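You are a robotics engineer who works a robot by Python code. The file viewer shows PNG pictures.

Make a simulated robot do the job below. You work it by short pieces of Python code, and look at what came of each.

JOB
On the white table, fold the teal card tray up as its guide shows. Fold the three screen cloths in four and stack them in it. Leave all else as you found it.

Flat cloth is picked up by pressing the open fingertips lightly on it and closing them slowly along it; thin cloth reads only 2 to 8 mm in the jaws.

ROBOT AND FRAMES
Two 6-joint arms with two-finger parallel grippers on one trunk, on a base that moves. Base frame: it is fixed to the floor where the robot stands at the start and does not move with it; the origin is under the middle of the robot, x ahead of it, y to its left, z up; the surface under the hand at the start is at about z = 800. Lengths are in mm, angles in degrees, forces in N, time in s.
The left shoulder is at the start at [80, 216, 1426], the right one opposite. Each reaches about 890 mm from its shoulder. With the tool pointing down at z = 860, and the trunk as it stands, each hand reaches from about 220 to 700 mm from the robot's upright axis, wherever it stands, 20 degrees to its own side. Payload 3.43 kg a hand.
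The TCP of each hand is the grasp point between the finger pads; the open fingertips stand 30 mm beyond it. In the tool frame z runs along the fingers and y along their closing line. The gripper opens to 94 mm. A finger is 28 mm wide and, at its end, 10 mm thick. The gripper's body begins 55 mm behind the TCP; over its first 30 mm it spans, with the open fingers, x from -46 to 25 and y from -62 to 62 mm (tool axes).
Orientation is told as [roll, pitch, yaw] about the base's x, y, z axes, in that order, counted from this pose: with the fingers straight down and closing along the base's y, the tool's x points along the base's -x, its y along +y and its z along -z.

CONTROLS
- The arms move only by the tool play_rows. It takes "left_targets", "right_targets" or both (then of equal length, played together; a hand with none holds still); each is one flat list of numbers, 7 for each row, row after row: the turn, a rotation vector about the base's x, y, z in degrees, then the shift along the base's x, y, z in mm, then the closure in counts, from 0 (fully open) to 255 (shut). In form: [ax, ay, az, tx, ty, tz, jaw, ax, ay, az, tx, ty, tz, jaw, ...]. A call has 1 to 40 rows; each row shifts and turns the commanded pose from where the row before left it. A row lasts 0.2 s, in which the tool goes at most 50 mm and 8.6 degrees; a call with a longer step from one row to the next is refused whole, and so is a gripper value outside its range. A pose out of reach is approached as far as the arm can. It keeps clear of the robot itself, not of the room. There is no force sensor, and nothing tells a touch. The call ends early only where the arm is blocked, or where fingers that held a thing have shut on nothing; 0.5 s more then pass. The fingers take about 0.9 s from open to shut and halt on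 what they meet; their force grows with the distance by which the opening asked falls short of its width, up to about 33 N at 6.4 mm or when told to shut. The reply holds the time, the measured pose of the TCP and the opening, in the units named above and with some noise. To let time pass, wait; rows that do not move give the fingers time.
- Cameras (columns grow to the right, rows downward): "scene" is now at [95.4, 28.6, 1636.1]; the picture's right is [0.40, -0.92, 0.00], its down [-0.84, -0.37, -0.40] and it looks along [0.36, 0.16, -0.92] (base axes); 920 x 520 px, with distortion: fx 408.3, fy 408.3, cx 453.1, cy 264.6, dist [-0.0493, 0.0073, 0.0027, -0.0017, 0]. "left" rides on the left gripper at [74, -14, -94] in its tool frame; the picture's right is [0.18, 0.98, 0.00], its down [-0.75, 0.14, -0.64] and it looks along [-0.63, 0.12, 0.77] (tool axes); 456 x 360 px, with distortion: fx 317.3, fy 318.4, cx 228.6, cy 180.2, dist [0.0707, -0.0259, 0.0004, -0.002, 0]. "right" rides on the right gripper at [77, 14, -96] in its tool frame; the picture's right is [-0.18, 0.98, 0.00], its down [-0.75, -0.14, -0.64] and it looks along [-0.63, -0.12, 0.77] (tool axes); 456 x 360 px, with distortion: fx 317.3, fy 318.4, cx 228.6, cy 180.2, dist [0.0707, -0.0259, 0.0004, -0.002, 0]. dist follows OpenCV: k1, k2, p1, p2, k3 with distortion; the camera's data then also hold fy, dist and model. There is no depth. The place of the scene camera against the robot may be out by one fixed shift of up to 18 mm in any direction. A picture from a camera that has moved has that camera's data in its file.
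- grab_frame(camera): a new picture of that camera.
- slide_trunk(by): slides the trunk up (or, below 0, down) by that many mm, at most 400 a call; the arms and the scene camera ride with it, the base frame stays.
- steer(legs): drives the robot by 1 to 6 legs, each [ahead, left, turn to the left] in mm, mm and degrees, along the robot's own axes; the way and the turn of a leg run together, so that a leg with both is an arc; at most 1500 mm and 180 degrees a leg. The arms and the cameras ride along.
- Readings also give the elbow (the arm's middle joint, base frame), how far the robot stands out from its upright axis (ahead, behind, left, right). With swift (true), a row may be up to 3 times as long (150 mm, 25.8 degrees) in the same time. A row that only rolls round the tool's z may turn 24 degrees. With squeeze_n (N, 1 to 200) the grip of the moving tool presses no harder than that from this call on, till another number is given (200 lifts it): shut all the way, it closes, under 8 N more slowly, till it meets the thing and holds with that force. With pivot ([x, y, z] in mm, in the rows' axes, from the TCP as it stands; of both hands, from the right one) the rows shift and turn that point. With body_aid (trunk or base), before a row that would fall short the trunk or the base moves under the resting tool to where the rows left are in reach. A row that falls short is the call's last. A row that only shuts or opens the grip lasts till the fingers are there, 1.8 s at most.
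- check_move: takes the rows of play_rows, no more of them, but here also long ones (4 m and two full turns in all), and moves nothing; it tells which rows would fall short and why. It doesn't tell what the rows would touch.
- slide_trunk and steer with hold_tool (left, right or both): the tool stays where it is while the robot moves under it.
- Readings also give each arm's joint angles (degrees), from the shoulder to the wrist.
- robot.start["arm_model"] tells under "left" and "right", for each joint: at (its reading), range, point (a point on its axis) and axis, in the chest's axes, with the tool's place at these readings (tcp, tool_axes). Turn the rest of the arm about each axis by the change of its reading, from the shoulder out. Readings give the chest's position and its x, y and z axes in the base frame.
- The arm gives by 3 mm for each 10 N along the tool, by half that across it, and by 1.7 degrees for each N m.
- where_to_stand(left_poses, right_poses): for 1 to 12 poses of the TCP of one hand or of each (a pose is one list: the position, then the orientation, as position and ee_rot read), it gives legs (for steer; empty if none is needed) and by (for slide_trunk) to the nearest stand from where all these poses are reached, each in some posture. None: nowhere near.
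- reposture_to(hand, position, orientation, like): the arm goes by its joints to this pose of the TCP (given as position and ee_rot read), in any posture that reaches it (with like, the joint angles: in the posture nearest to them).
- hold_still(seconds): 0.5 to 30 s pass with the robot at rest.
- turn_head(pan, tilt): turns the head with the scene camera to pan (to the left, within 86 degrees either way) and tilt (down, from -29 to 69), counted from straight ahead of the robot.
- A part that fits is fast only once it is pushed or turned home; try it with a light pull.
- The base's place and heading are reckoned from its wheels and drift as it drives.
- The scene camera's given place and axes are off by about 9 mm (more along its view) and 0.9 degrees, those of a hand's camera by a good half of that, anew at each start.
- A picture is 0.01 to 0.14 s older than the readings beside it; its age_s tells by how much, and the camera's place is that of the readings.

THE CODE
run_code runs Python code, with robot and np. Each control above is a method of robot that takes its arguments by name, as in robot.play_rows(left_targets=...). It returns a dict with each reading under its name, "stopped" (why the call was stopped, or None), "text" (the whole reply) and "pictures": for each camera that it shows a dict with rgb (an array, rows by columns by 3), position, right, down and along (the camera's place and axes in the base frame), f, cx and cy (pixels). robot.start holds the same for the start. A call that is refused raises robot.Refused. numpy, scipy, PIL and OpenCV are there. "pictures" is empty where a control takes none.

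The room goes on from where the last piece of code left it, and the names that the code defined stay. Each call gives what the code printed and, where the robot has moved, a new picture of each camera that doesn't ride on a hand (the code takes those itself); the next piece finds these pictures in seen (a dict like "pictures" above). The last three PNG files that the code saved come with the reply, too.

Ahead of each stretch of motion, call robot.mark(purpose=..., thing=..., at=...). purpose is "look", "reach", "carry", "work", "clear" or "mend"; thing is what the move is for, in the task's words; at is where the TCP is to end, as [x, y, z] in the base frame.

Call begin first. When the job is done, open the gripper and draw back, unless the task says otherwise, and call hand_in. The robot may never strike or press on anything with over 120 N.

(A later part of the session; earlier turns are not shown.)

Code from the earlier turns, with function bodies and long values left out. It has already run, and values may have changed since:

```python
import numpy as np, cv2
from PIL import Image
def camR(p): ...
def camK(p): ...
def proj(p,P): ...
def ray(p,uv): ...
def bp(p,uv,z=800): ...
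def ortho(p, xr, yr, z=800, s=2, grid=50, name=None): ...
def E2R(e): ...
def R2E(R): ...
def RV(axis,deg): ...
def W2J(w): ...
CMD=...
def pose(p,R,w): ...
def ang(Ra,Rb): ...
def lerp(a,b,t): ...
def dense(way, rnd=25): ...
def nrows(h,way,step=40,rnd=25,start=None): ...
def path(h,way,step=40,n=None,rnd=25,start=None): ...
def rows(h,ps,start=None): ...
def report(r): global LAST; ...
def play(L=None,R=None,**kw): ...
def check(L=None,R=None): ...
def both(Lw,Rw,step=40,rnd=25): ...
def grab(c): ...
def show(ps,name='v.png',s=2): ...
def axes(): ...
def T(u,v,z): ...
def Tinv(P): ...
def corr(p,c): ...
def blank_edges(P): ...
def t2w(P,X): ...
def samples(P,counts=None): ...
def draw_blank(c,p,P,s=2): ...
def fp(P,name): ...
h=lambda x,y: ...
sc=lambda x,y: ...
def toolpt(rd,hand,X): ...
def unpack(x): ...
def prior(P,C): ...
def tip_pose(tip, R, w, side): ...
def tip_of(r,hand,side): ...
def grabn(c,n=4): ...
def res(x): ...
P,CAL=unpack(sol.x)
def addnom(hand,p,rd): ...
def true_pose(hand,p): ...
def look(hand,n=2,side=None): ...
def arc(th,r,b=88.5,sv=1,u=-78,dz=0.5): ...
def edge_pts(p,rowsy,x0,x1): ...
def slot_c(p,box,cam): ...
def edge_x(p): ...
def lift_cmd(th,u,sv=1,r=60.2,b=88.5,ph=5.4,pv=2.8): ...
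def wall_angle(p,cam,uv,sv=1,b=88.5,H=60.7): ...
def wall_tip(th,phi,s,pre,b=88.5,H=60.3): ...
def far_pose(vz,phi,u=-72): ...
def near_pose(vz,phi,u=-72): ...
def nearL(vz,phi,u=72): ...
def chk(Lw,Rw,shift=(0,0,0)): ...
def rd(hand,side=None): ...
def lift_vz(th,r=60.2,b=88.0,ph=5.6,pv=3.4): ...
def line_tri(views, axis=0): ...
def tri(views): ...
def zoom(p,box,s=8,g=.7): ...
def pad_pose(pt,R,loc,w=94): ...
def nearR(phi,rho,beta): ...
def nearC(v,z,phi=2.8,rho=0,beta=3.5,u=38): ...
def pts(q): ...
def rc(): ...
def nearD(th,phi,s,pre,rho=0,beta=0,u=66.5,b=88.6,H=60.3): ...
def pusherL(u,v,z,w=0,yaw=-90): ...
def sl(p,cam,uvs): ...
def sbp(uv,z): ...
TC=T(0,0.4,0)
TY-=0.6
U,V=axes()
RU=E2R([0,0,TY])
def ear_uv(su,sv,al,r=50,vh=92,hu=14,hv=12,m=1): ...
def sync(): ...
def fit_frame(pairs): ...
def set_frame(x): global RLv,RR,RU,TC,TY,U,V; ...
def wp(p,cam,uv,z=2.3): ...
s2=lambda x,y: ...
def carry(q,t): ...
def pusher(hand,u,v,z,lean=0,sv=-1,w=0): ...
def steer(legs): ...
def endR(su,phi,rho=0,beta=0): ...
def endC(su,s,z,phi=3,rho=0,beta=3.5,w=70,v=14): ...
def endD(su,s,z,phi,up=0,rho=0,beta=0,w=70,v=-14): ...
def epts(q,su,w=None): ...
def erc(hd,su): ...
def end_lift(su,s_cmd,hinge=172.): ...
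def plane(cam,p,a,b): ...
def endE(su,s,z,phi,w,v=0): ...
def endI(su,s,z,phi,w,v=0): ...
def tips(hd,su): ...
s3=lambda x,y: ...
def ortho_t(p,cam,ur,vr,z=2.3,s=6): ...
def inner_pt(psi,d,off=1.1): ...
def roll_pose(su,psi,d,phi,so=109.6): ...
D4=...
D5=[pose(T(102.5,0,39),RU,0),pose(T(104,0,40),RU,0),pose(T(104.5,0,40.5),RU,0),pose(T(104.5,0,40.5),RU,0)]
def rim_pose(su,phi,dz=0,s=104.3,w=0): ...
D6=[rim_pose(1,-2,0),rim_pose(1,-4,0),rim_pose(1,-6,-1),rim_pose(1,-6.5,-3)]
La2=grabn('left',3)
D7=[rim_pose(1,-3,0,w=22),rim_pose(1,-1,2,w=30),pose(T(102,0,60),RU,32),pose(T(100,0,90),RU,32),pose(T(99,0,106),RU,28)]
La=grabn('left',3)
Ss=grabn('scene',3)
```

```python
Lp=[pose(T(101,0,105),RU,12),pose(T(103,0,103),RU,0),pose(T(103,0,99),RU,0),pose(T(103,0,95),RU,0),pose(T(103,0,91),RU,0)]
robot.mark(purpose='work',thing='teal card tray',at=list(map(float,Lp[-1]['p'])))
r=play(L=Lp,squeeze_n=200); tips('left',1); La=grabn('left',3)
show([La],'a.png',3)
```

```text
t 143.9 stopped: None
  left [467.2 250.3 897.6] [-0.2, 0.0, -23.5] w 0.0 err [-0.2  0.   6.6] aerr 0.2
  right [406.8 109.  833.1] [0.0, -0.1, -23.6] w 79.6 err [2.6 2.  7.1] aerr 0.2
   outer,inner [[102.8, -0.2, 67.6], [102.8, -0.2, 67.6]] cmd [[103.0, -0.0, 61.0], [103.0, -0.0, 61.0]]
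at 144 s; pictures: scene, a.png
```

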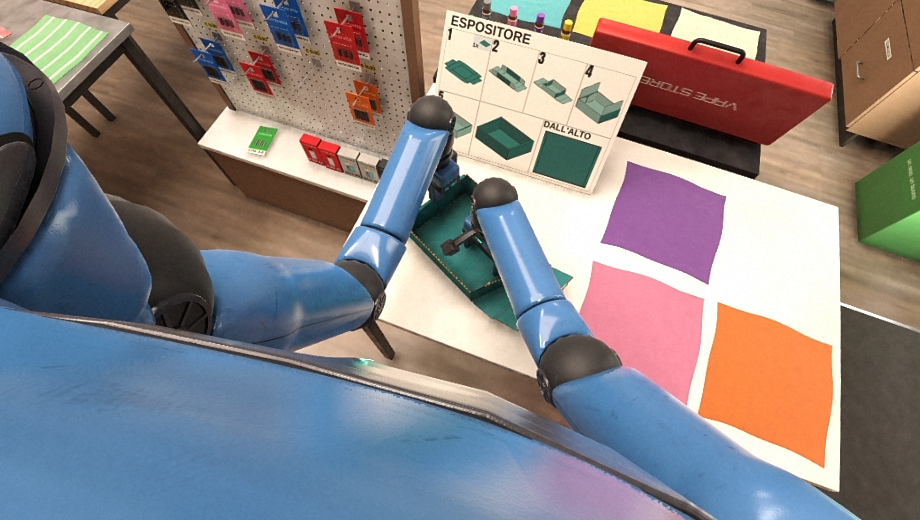

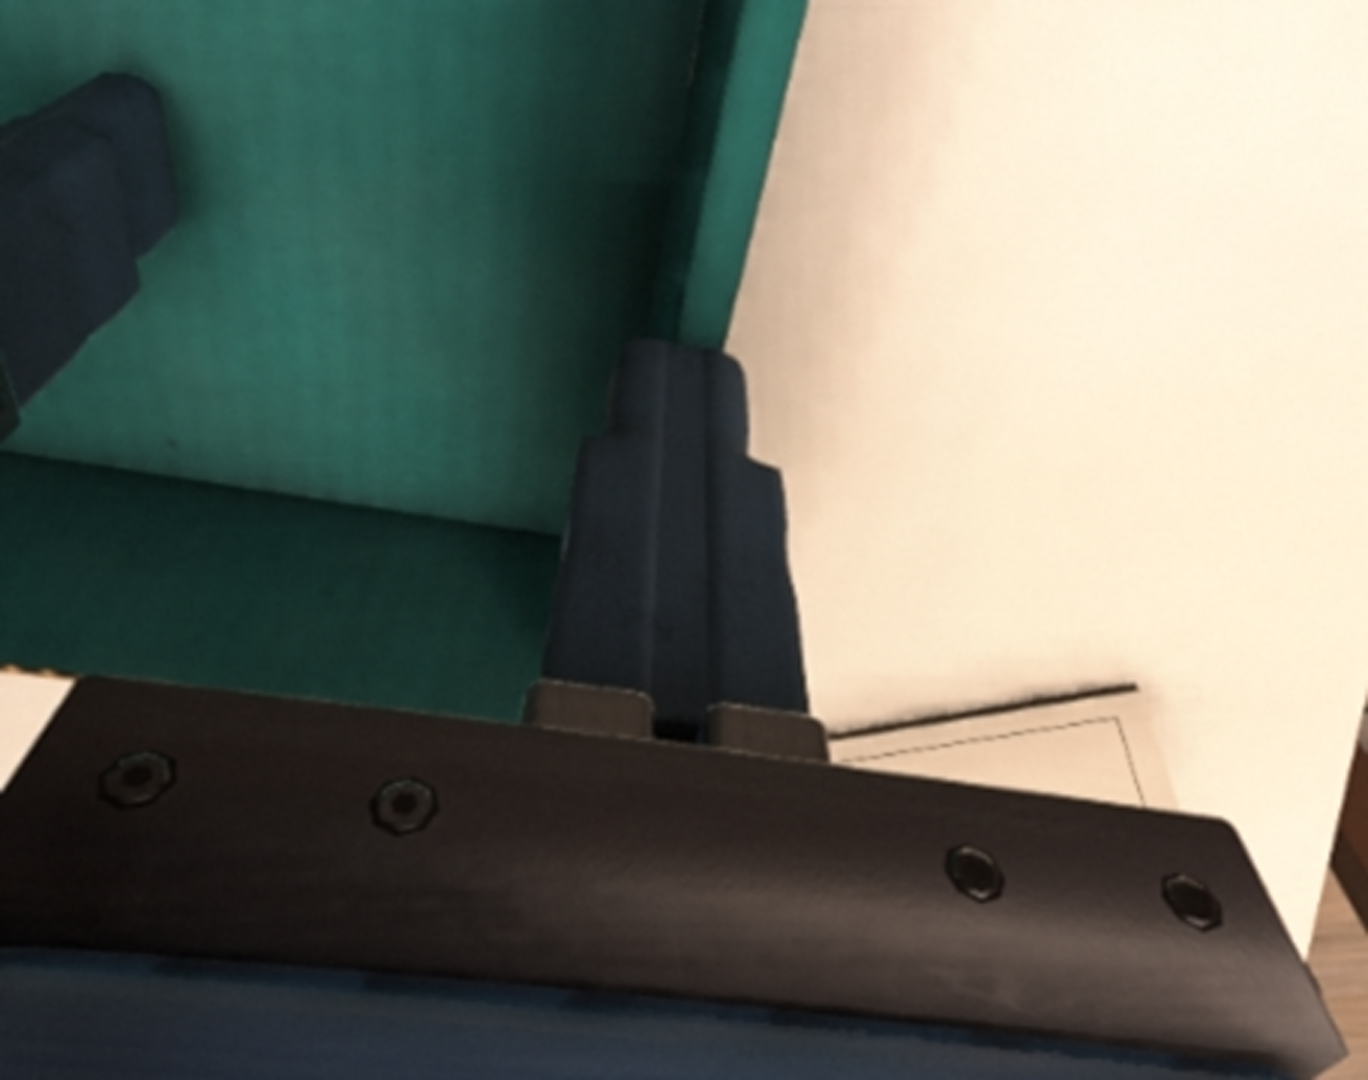

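```python
ps=grabn('scene',3); pl=grabn('left',3); pr=grabn('right',3)
show([ps],'s.png',2); show([pl,pr],'h.png',2)
```

```text
at 144 s; pictures: s.png, h.png
```

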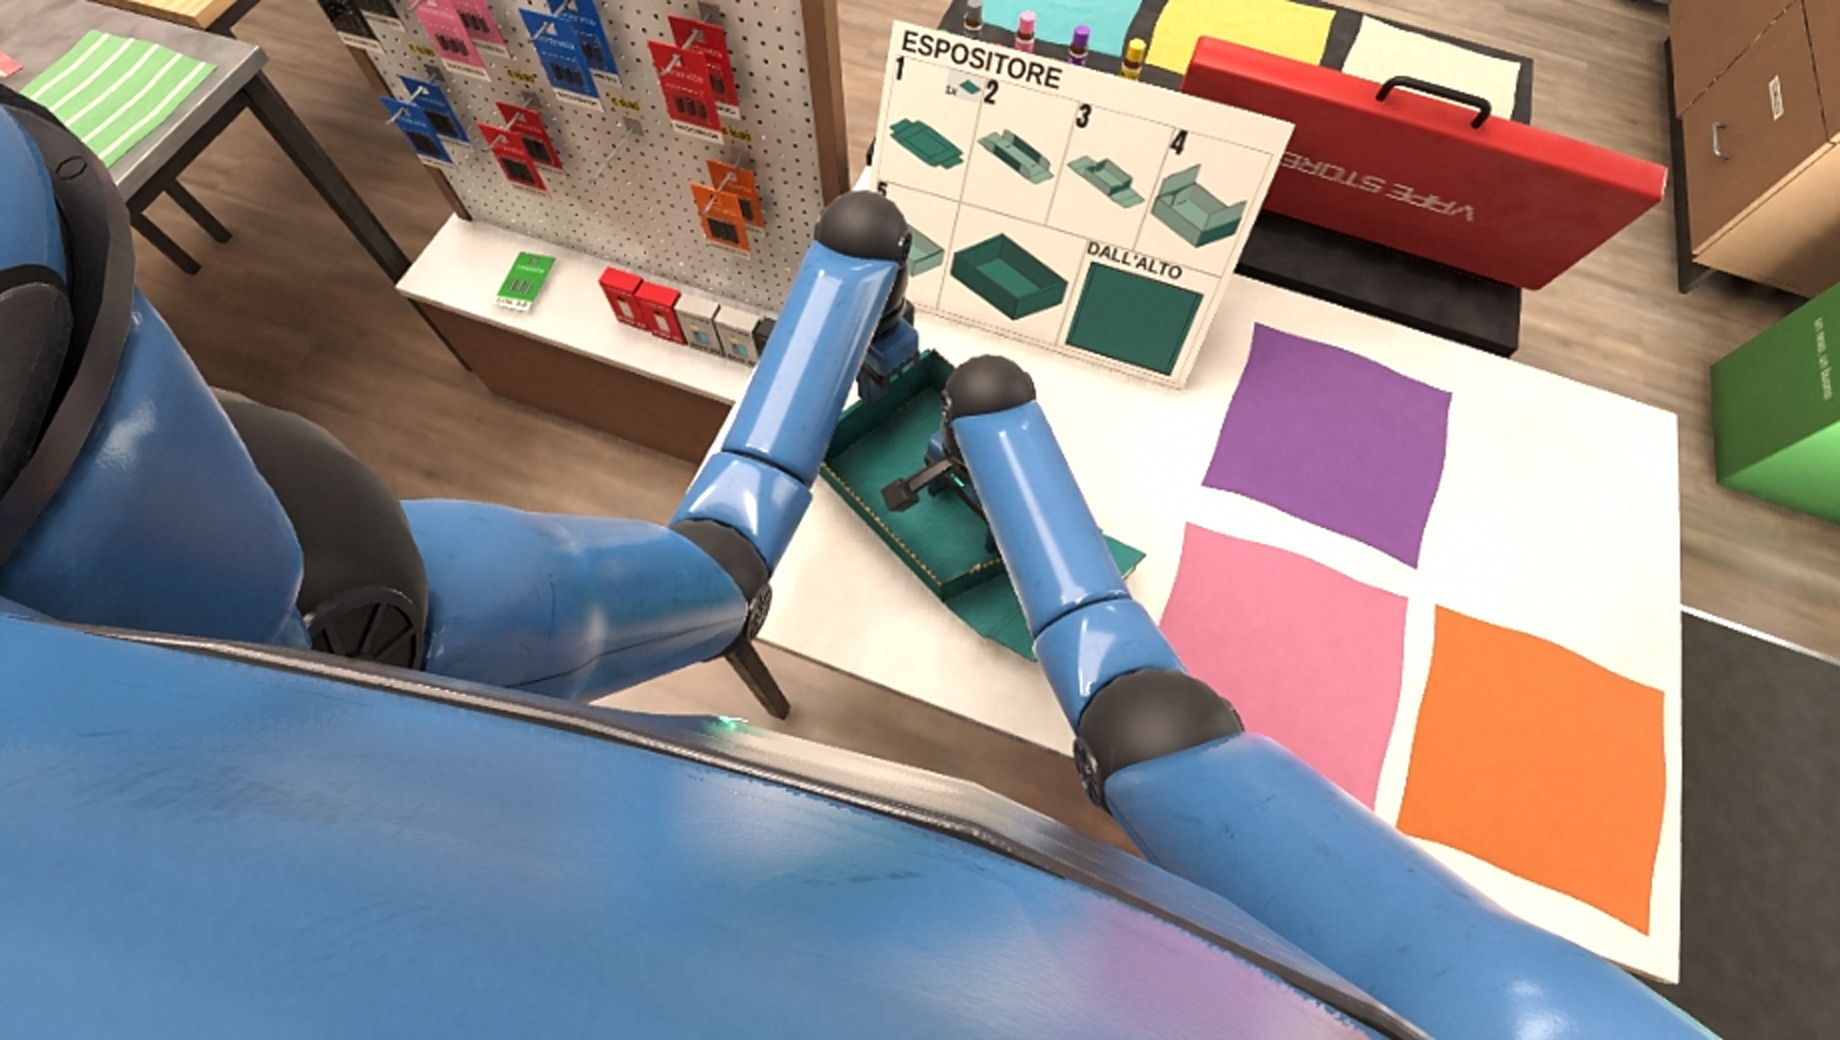

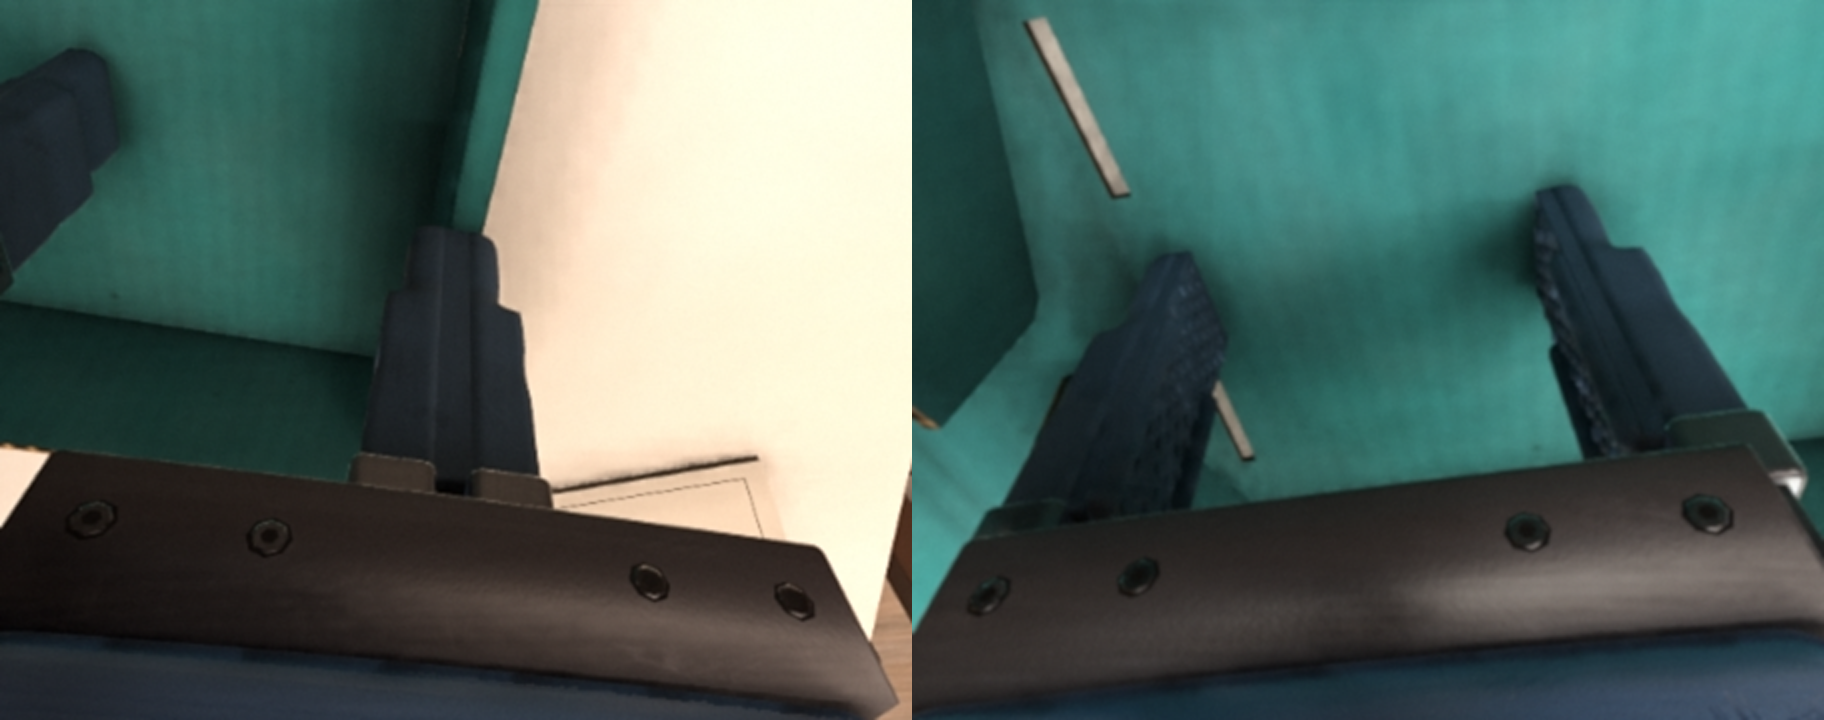

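```python
Image.fromarray(zoom(pr,(0,0,228,260),5,.6)).save('z.png')
hh=lambda x,y:((x-912+.5)/2-.5,(y+.5)/2-.5)
print('near slot',sl(pr,'right',[hh(1024,20),hh(1047,17),hh(1114,197),hh(1131,195)]))
print('far slot end',sl(pr,'right',[hh(1241,461),hh(1254,459)]))
for z in (3,5,8): print('ear low corner',z,np.round(Tinv(wp(pr,'right',hh(1038,298),z)),1), np.round(Tinv(wp(pr,'right',hh(975,0),z)),1))
for z in (55,60): print('ear top corner',z,np.round(Tinv(wp(pr,'right',hh(940,428),z)),1))
Image.fromarray(zoom(ps,(390,160,600,350),6,.7)).save('z2.png')
```

```text
near slot [[-103.2, -63.0], [-98.8, -62.8], [-102.8, -27.5], [-98.9, -27.3]]
far slot end [[-103.2, 63.5], [-98.9, 63.3]]
ear low corner 3 [-132.7   -5.7    3. ] [-109.7  -67.5    3. ]
ear low corner 5 [-131.3   -6.9    5. ] [-108.6  -67.7    5. ]
ear low corner 8 [-129.    -8.6    8. ] [-106.9  -68.     8. ]
ear top corner 55 [-125.3  -12.5   55. ]
ear top corner 60 [-119.6  -16.7   60. ]
at 144 s; pictures: z.png, z2.png
```

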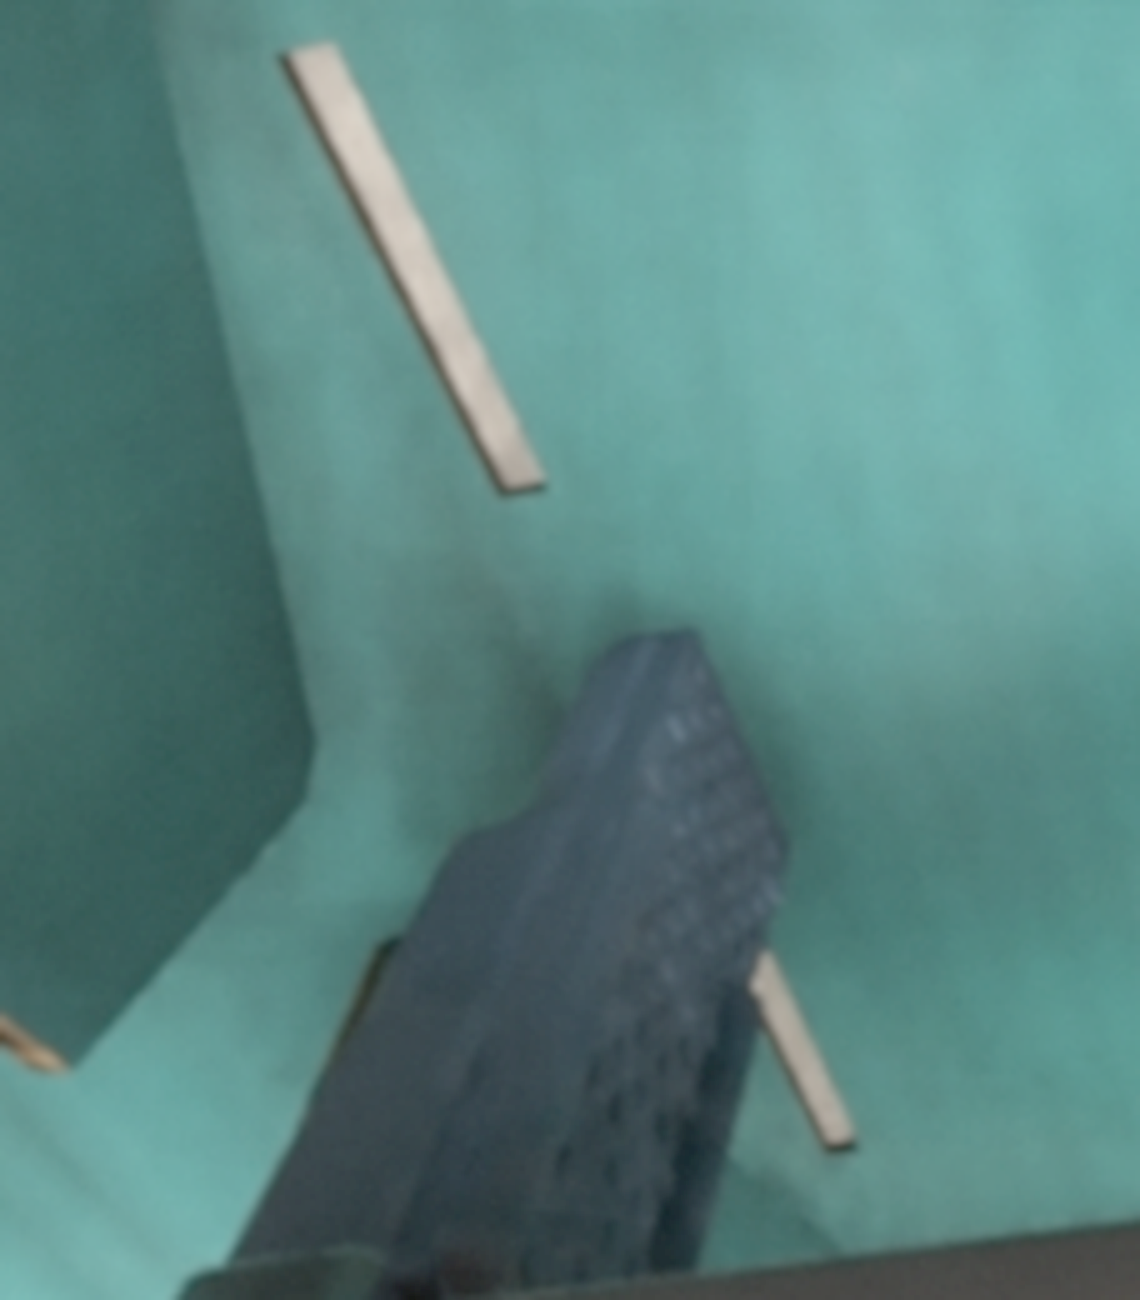

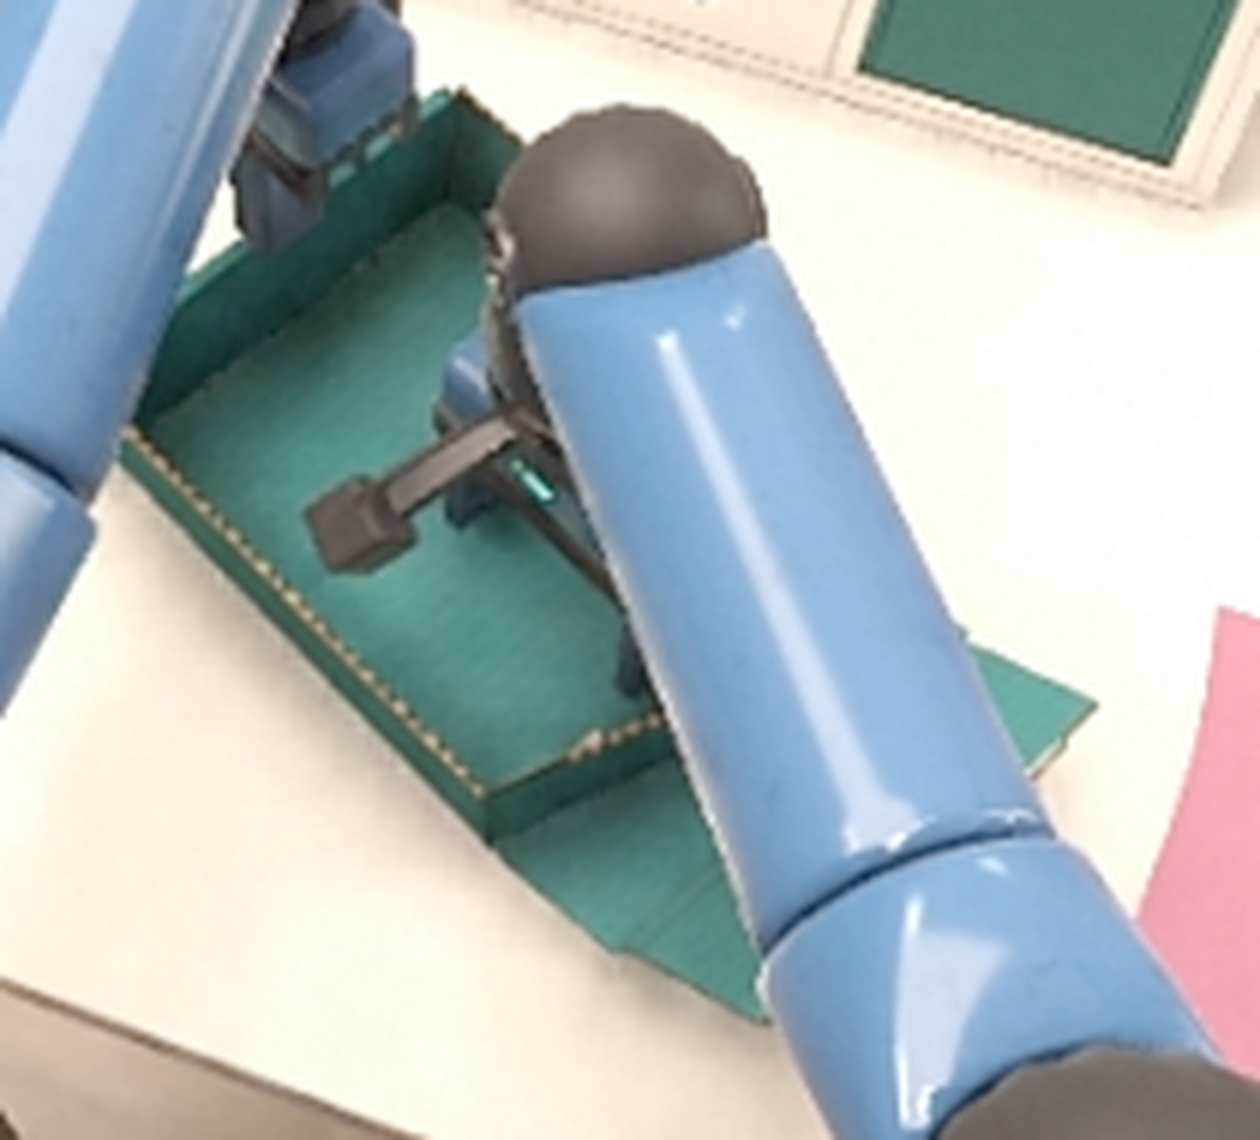

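```python
set_frame([*(TC+0.5*U+0.25*V)[:2],TY])
robot.mark(purpose='reach',thing='right ears of the teal card tray',at=T(-152,0,58).round().tolist())
Rw=[pose(T(-46,0,75),RU,70),pose(T(-55,0,112),RU,45),pose(T(-150,0,114),RU,0),pose(T(-152,0,85),RU,0)]
Lw=[pose(T(103,0,114),RU,10),pose(T(60,0,114),RU,45),pose(T(45,0,90),RU,60),pose(T(45,0,42),RU,66)]
L,R=both(Lw,Rw,step=30,rnd=20)
for a,b in zip(L,R): print(np.round(Tinv(a['p']),0),round(a['w']),np.round(Tinv(b['p']),0),round(b['w']))
check(L,R)
```

```text
[103.  -0. 100.] 4 [-52.  -1.  40.] 77
[ 92.  -0. 113.] 19 [-48.  -0.  68.] 70
[ 73.  -0. 114.] 35 [-51.  -0.  97.] 55
[ 56.  -0. 106.] 49 [-73.  -0. 112.] 37
[47. -0. 89.] 58 [-102.   -0.  113.] 23
[45. -0. 70.] 62 [-130.    0.  114.] 9
[45. -0. 51.] 65 [-151.    0.   99.] 0
[45. -0. 42.] 66 [-152.    0.   85.] 0
every row is in reach
at 144 s; pictures: scene
```

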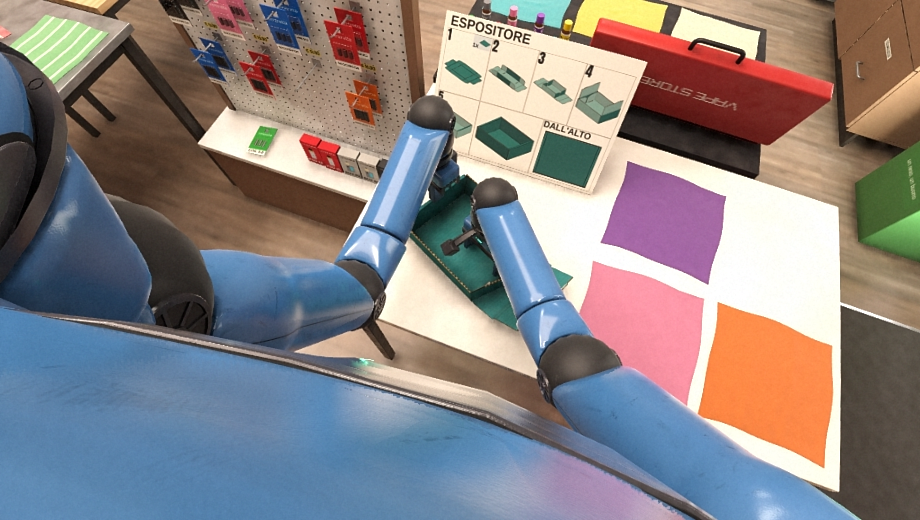

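```python
R=path('right',Rw,step=30,rnd=20)
L=[CMD['left']]*2+path('left',Lw[:-1]+[pose(T(45,0,40),RU,66)],step=30,rnd=20)+[pose(T(45,0,33),RU,66),pose(T(45,0,26),RU,66)]
play(L,R); rd('left'); rd('right')
pr=grabn('right',3); pl=grabn('left',2); show([pl,pr],'h.png',2)
```

```text
t 146.4 stopped: None
  left [446.2 197.9 832.7] [0.0, -0.3, -23.4] w 65.9 err [1.5 0.4 6.7] aerr 0.4
  right [366.4  16.4 885.8] [0.1, 0.0, -23.6] w 0.0 err [ 0.6 -0.6  0.8] aerr 0.1
left read tcp [46.   1.2 32.7] err [1.  1.2 6.7]
right read tcp [-152.3    0.7   85.8] err [-0.3  0.7  0.8]
at 146 s; pictures: scene, h.png
```

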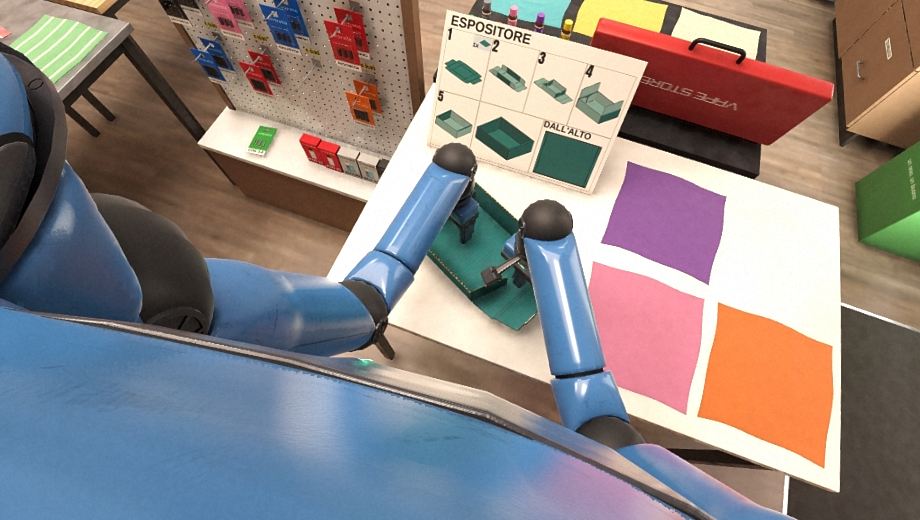

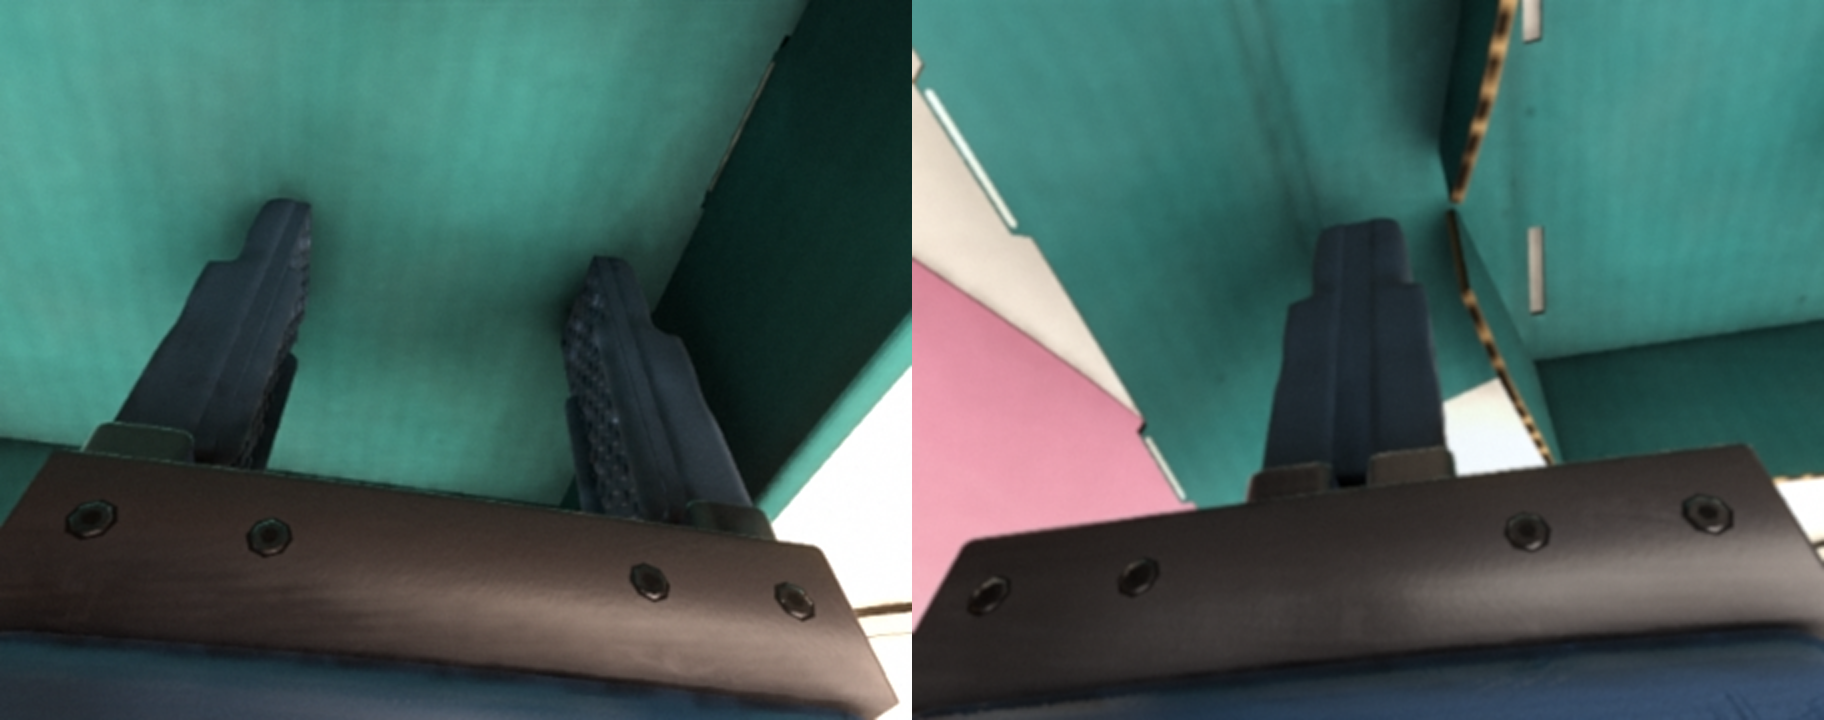

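```python
for z in (54,56,58): print(z,'near top',np.round(Tinv(wp(pr,'right',hh(1458,201),z)),1),'far top',np.round(Tinv(wp(pr,'right',hh(1468,298),z)),1))
for z in (6,10,12): print(z,'near low',np.round(Tinv(wp(pr,'right',hh(1441,148),z)),1),'far low',np.round(Tinv(wp(pr,'right',hh(1452,212),z)),1))
print('slots',sl(pr,'right',[hh(1524,41),hh(1542,39),hh(1529,228),hh(1543,227),hh(1532,312),hh(1545,311)]))
for z in (2,6,10,14): print(z,'flap edge',np.round(Tinv(wp(pr,'right',hh(1032,237),z)),1),np.round(Tinv(wp(pr,'right',hh(1145,425),z)),1))
```

```text
54 near top [-128.6  -12.5   54. ] far top [-128.6   14.7   54. ]
56 near top [-128.7  -13.5   56. ] far top [-128.7   13.2   56. ]
58 near top [-128.8  -14.5   58. ] far top [-128.8   11.8   58. ]
6 near low [-129.2   -5.4    6. ] far low [-128.1   15.4    6. ]
10 near low [-129.4   -7.1   10. ] far low [-128.2   13.3   10. ]
12 near low [-129.4   -7.9   12. ] far low [-128.3   12.2   12. ]
slots [[-104.2, -28.2], [-99.5, -27.8], [-103.9, 27.8], [-99.4, 28.3], [-103.6, 61.9], [-99.0, 62.3]]
2 flap edge [-263.4    2.     2. ] [-263.7   90.9    2. ]
6 flap edge [-2.607e+02  2.000e-01  6.000e+00] [-261.    87.2    6. ]
10 flap edge [-258.    -1.6   10. ] [-258.2   83.5   10. ]
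14 flap edge [-255.2   -3.4   14. ] [-255.5   79.8   14. ]
at 146 s; pictures: none, as the robot has not moved
```

```python
ps=grabn('scene',3)
for z in (50,60,65,70,75): print(z,'flap edge',np.round(Tinv(wp(pr,'right',hh(1032,237),z)),1),np.round(Tinv(wp(pr,'right',hh(1145,425),z)),1))
im=zoom(ps,(440,230,580,350),8,.7).copy()
for a,c in((0,(255,0,0)),(15,(255,255,0)),(32,(0,0,255))):
    t=np.radians(a); P=[T(-(108+r*np.cos(t)),v,1+r*np.sin(t)) for r,v in((0,-88),(62.5,-88),(70,-86),(130.4,-86),(130.4,86))]
    uv=(proj(corr(ps,CAL['scene']),P)-[440,230]+.5)*8
    cv2.polylines(im,[uv.astype(np.int32)],False,c,1)
Image.fromarray(im).save('z.png')
```

```text
50 flap edge [-230.7  -19.5   50. ] [-231.    46.6   50. ]
60 flap edge [-223.9  -23.9   60. ] [-224.1   37.4   60. ]
65 flap edge [-220.5  -26.2   65. ] [-220.7   32.8   65. ]
70 flap edge [-217.1  -28.4   70. ] [-217.3   28.2   70. ]
75 flap edge [-213.7  -30.6   75. ] [-213.9   23.6   75. ]
at 146 s; pictures: z.png
```

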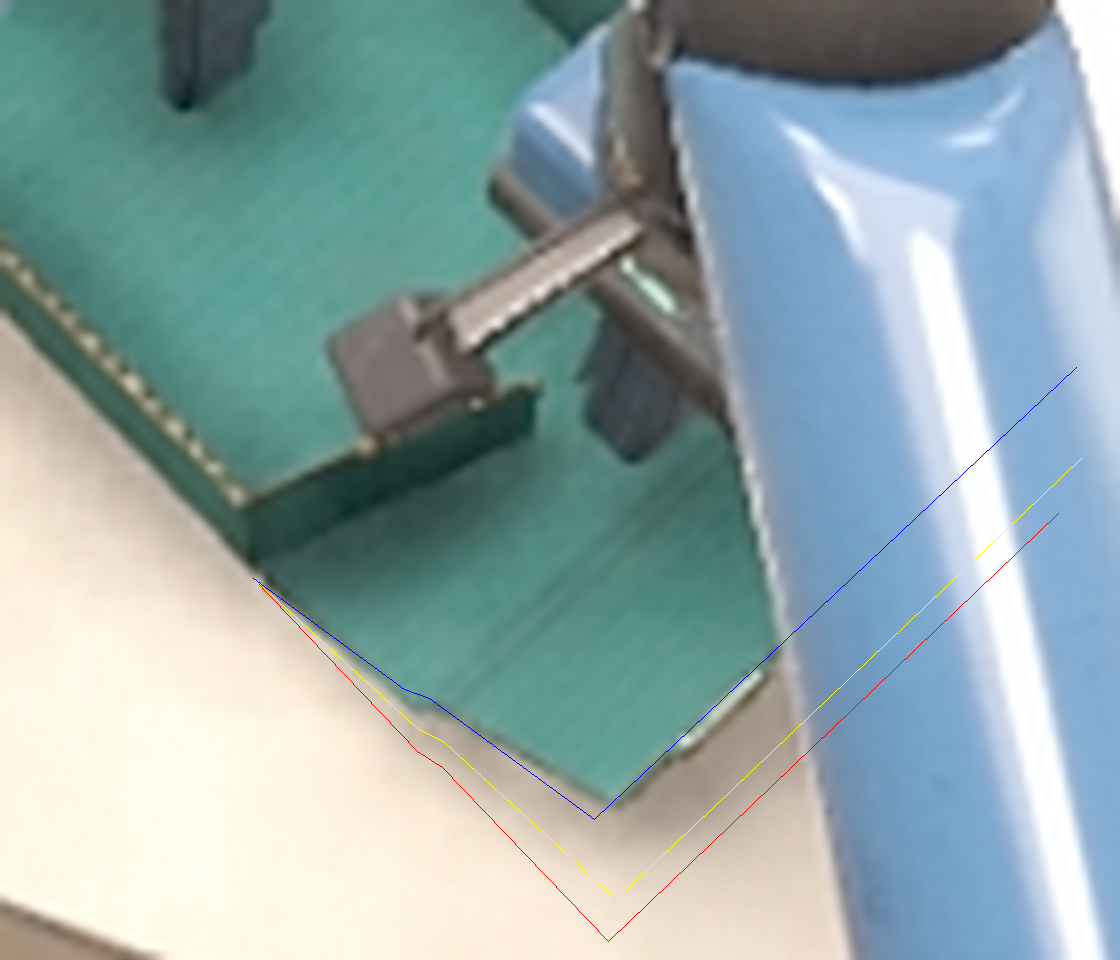

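```python
su=-1
way=[pose(T(-160,0,112),endR(su,6),10),endD(su,215,88,22,w=40),endD(su,234,76,32,w=62),endD(su,228,58,36,w=70),endD(su,213,53,36)]
R0=path('right',way,step=28,rnd=12)
for q in R0: print(np.round(Tinv(q['p'])),round(q['w']),[np.round(Tinv(q['p']+q['R']@np.array([0,k*su*q['w']/2,30]))[[0,2]]*[su,1]).tolist() for k in (1,-1)])
R1=[endD(su,s,z,ph) for s,z,ph in((204,55,36),(194,56.5,35),(183,57.5,34),(170,59,32),(160,61,31))]
R2=[endD(su,s,z,ph) for s,z,ph in((150,64,30),(136,70,30),(121,74,29),(109,75.5,28),(103,75.5,28))]
A=[endE(su,*inner_pt(psi,d),ph,w) for psi,d,ph,w in((114,10,32,68),(124,15,37,62),(136,19,42,56),(147,22,45,50),(152,23,45,42),(153,24,45,32),(153,24,45,23),(153,23,45,18))]
B=[endE(su,*inner_pt(154,23),37,18),endE(su,*inner_pt(154,23),29,18)]+[endI(su,*inner_pt(psi,d),ph,w) for psi,d,ph,w in((160,41,21,18),(163,42,14,26),(165,43,8,40),(166,43,6,55),(167,42,6,68),(168,41,6,70))]
check(None,R0+R1+R2+A+B)
```

```text
[-155.   -0.   96.] 4 [[156.0, 66.0], [152.0, 66.0]]
[-164.   -0.  112.] 12 [[166.0, 82.0], [154.0, 83.0]]
[-178.    0.  116.] 21 [[182.0, 85.0], [161.0, 89.0]]
[-192.    0.  120.] 30 [[198.0, 87.0], [169.0, 95.0]]
[-206.    0.  123.] 39 [[213.0, 87.0], [177.0, 102.0]]
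[-215.    0.  121.] 50 [[224.0, 83.0], [179.0, 105.0]]
[-222.   -0.  118.] 60 [[232.0, 76.0], [180.0, 108.0]]
[-215.   -0.  103.] 70 [[225.0, 58.0], [169.0, 99.0]]
[-202.    0.   98.] 70 [[213.0, 53.0], [156.0, 94.0]]
every row is in reach
at 146 s; pictures: scene
```

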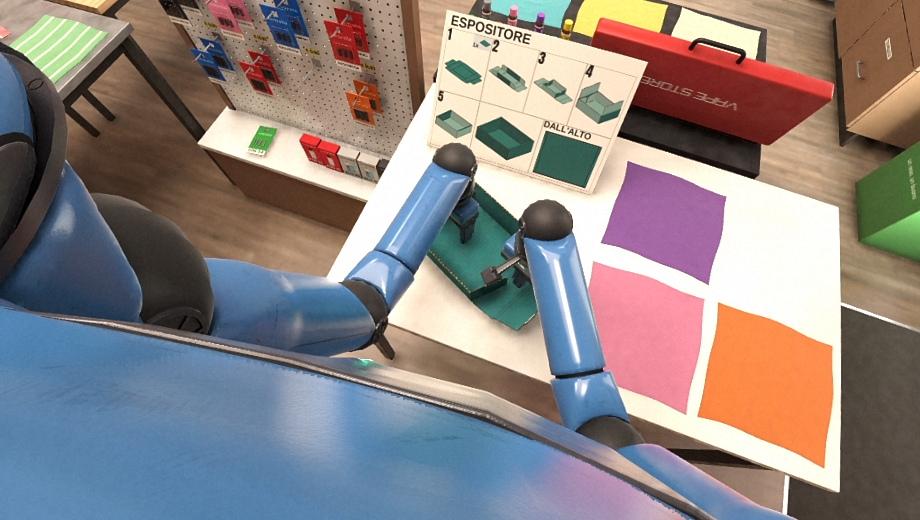

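```python
way=[pose(T(-156,0,110),endR(su,6),25),endD(su,218,88,22,w=68),endD(su,235,77,32),endD(su,229,58,36),endD(su,213,53,36)]
R0=path('right',way,step=26,rnd=12)
robot.mark(purpose='reach',thing='right end wall of the teal card tray',at=R0[-1]['p'].round().tolist())
play(None,R0)
robot.mark(purpose='work',thing='right end wall of the teal card tray',at=R1[-1]['p'].round().tolist())
play(None,R1); tips('right',su)
pr=grabn('right',2); pl=grabn('left',2); show([pl,pr],'h.png',2)
ps=grabn('scene',2); Image.fromarray(zoom(ps,(400,160,600,350),5,.7)).save('z.png')
```

```text
t 148.7 stopped: None
  left [446.2 197.8 832.7] [0.0, -0.3, -23.4] w 65.9 err [1.5 0.3 6.7] aerr 0.4
  right [346.6 -29.1 898.8] [35.9, 0.0, -23.3] w 68.0 err [0.9 0.1 1. ] aerr 0.3
t 150.1 stopped: None
  left [446.2 197.8 832.7] [0.0, -0.3, -23.4] w 65.9 err [1.5 0.3 6.7] aerr 0.4
  right [368.9  22.  905.2] [30.3, 0.1, -23.5] w 68.8 err [ 0.4 -1.   0.5] aerr 0.7
   outer,inner [[160.7, 0.7, 61.9], [101.3, 0.7, 96.7]] cmd [[160.0, -0.0, 61.0], [100.0, 0.0, 97.1]]
at 150 s; pictures: scene, h.png, z.png
```

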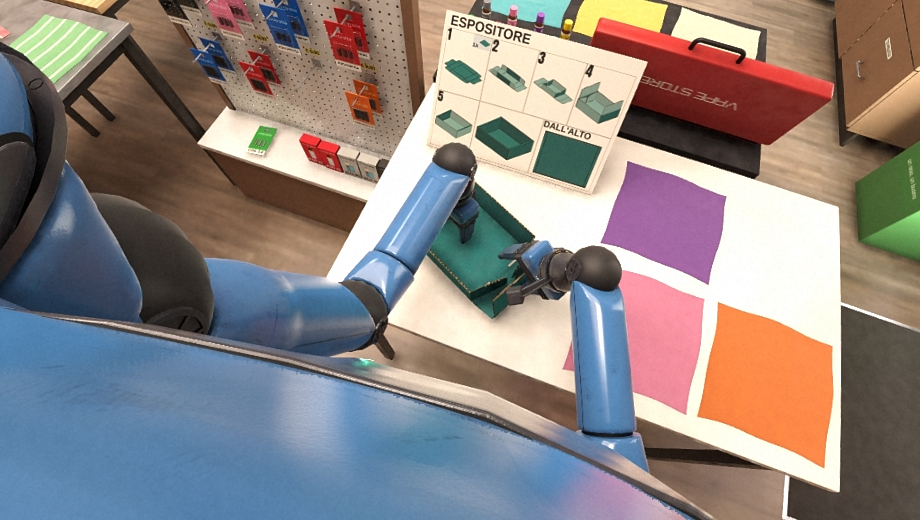

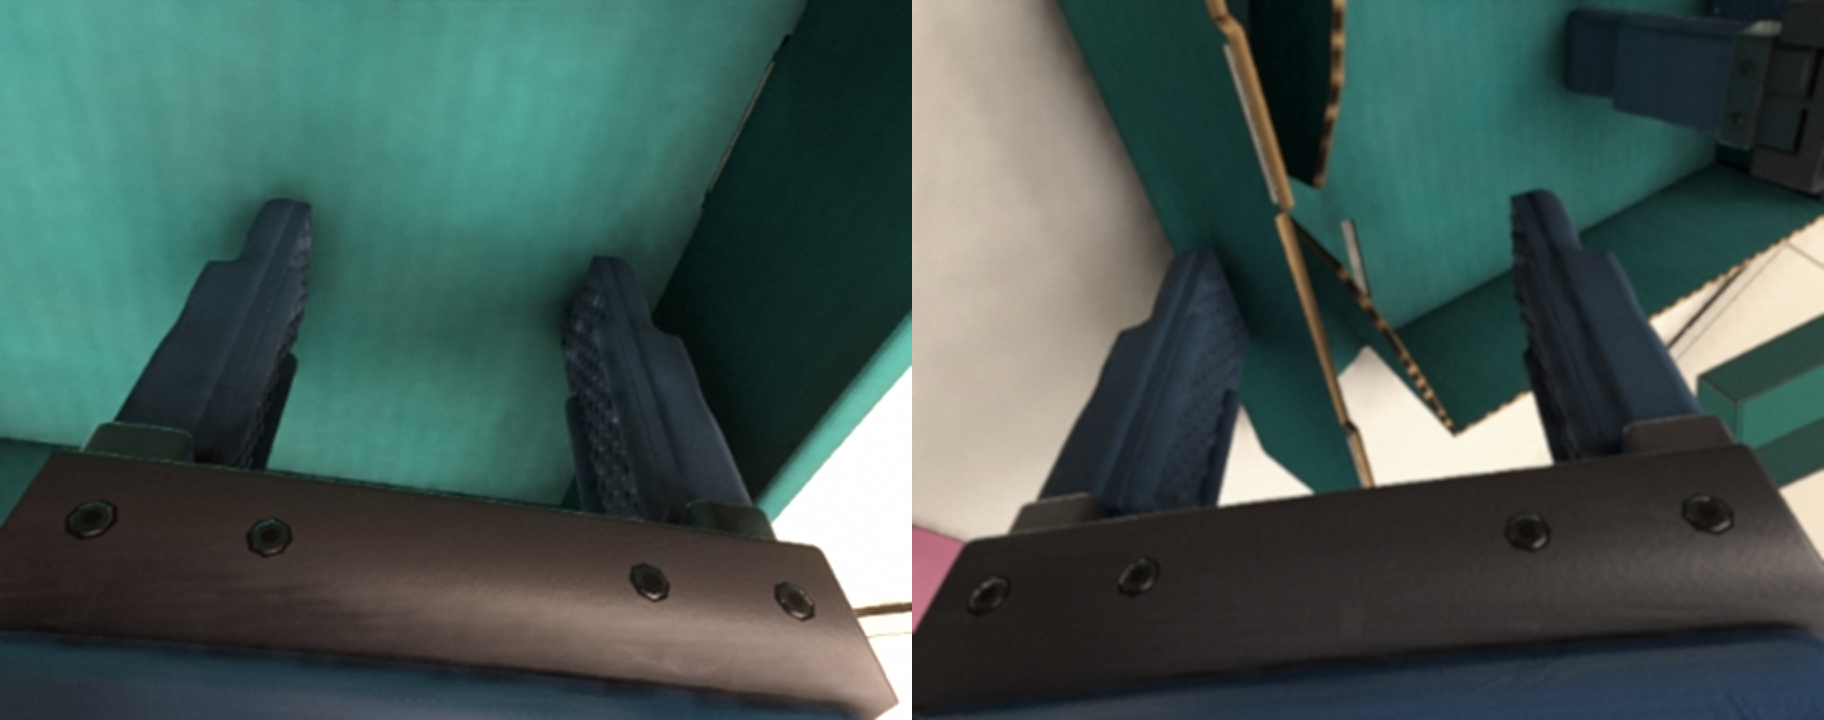

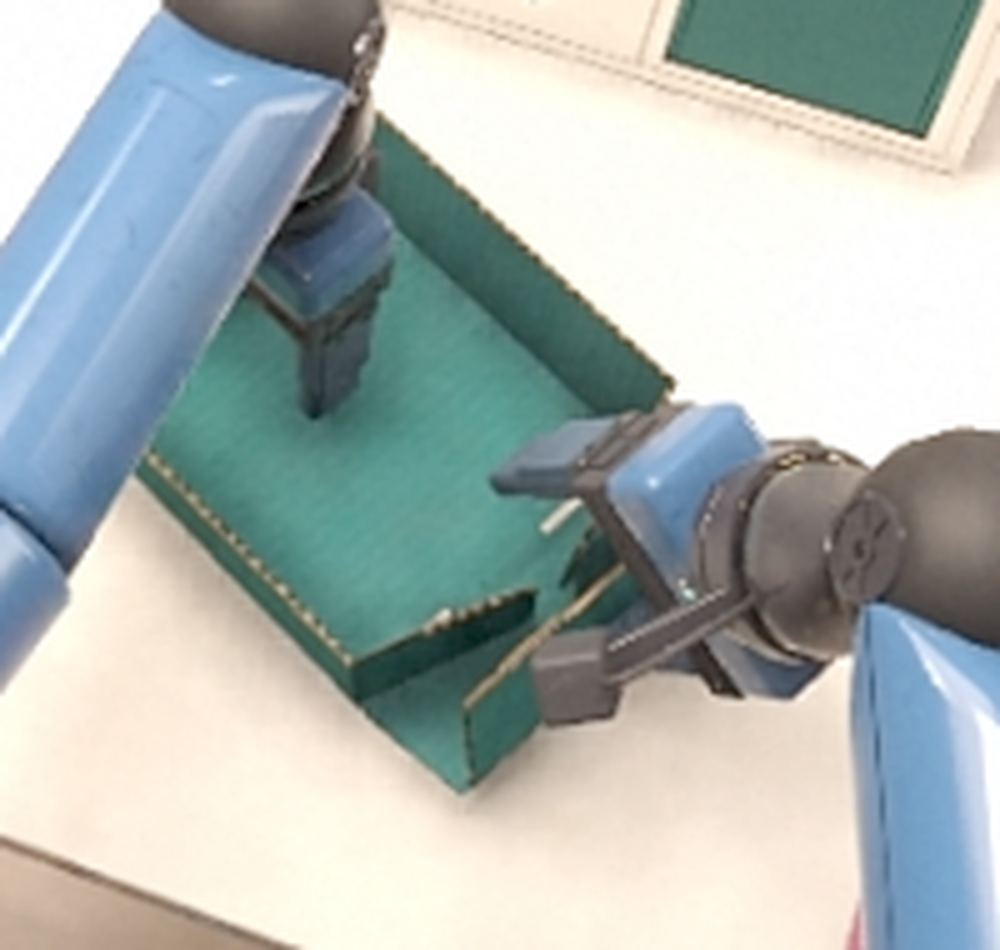

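```python
def at_v(p,cam,uv,v):
    q=corr(p,CAL[cam]); o=Tinv(q['position']); d=ray(q,[uv])[0]; dv=np.array([d@U,d@V,d[2]]); return np.round(o+dv*(v-o[1])/dv[1],1)
print('edge near',at_v(pr,'right',hh(1285,208),-28),'far',at_v(pr,'right',hh(1350,425),28))
print('rim far corner',at_v(pr,'right',hh(1265,450),87))
print('far wall top corner',at_v(pr,'right',hh(1454,434),88))
sc=lambda x,y:(400+(x+.5)/5-.5,160+(y+.5)/5-.5)
for nm,xy,z in(('near wall corner',(355,663),60),('near rim',(465,790),32),('near rim',(465,790),40),('near edge',(465,708),90),('far wall corner',(672,383),60),('near ear tip',(533,592),57)): print(nm,np.round(Tinv(wp(ps,'scene',sc(*xy),z)),1))
Image.fromarray(zoom(pr,(60,0,330,260),5,.55)).save('z.png')
```

```text
edge near [-150.   -28.    90.6] far [-151.4   28.    95.7]
rim far corner [-165.    87.    27.7]
far wall top corner [-105.9   88.    65.9]
near wall corner [-104.7  -90.4   60. ]
near rim [-167.2  -86.3   32. ]
near rim [-168.3  -88.5   40. ]
near edge [-152.   -79.8   90. ]
far wall corner [-102.4   94.3   60. ]
near ear tip [-129.7  -15.3   57. ]
at 150 s; pictures: z.png
```

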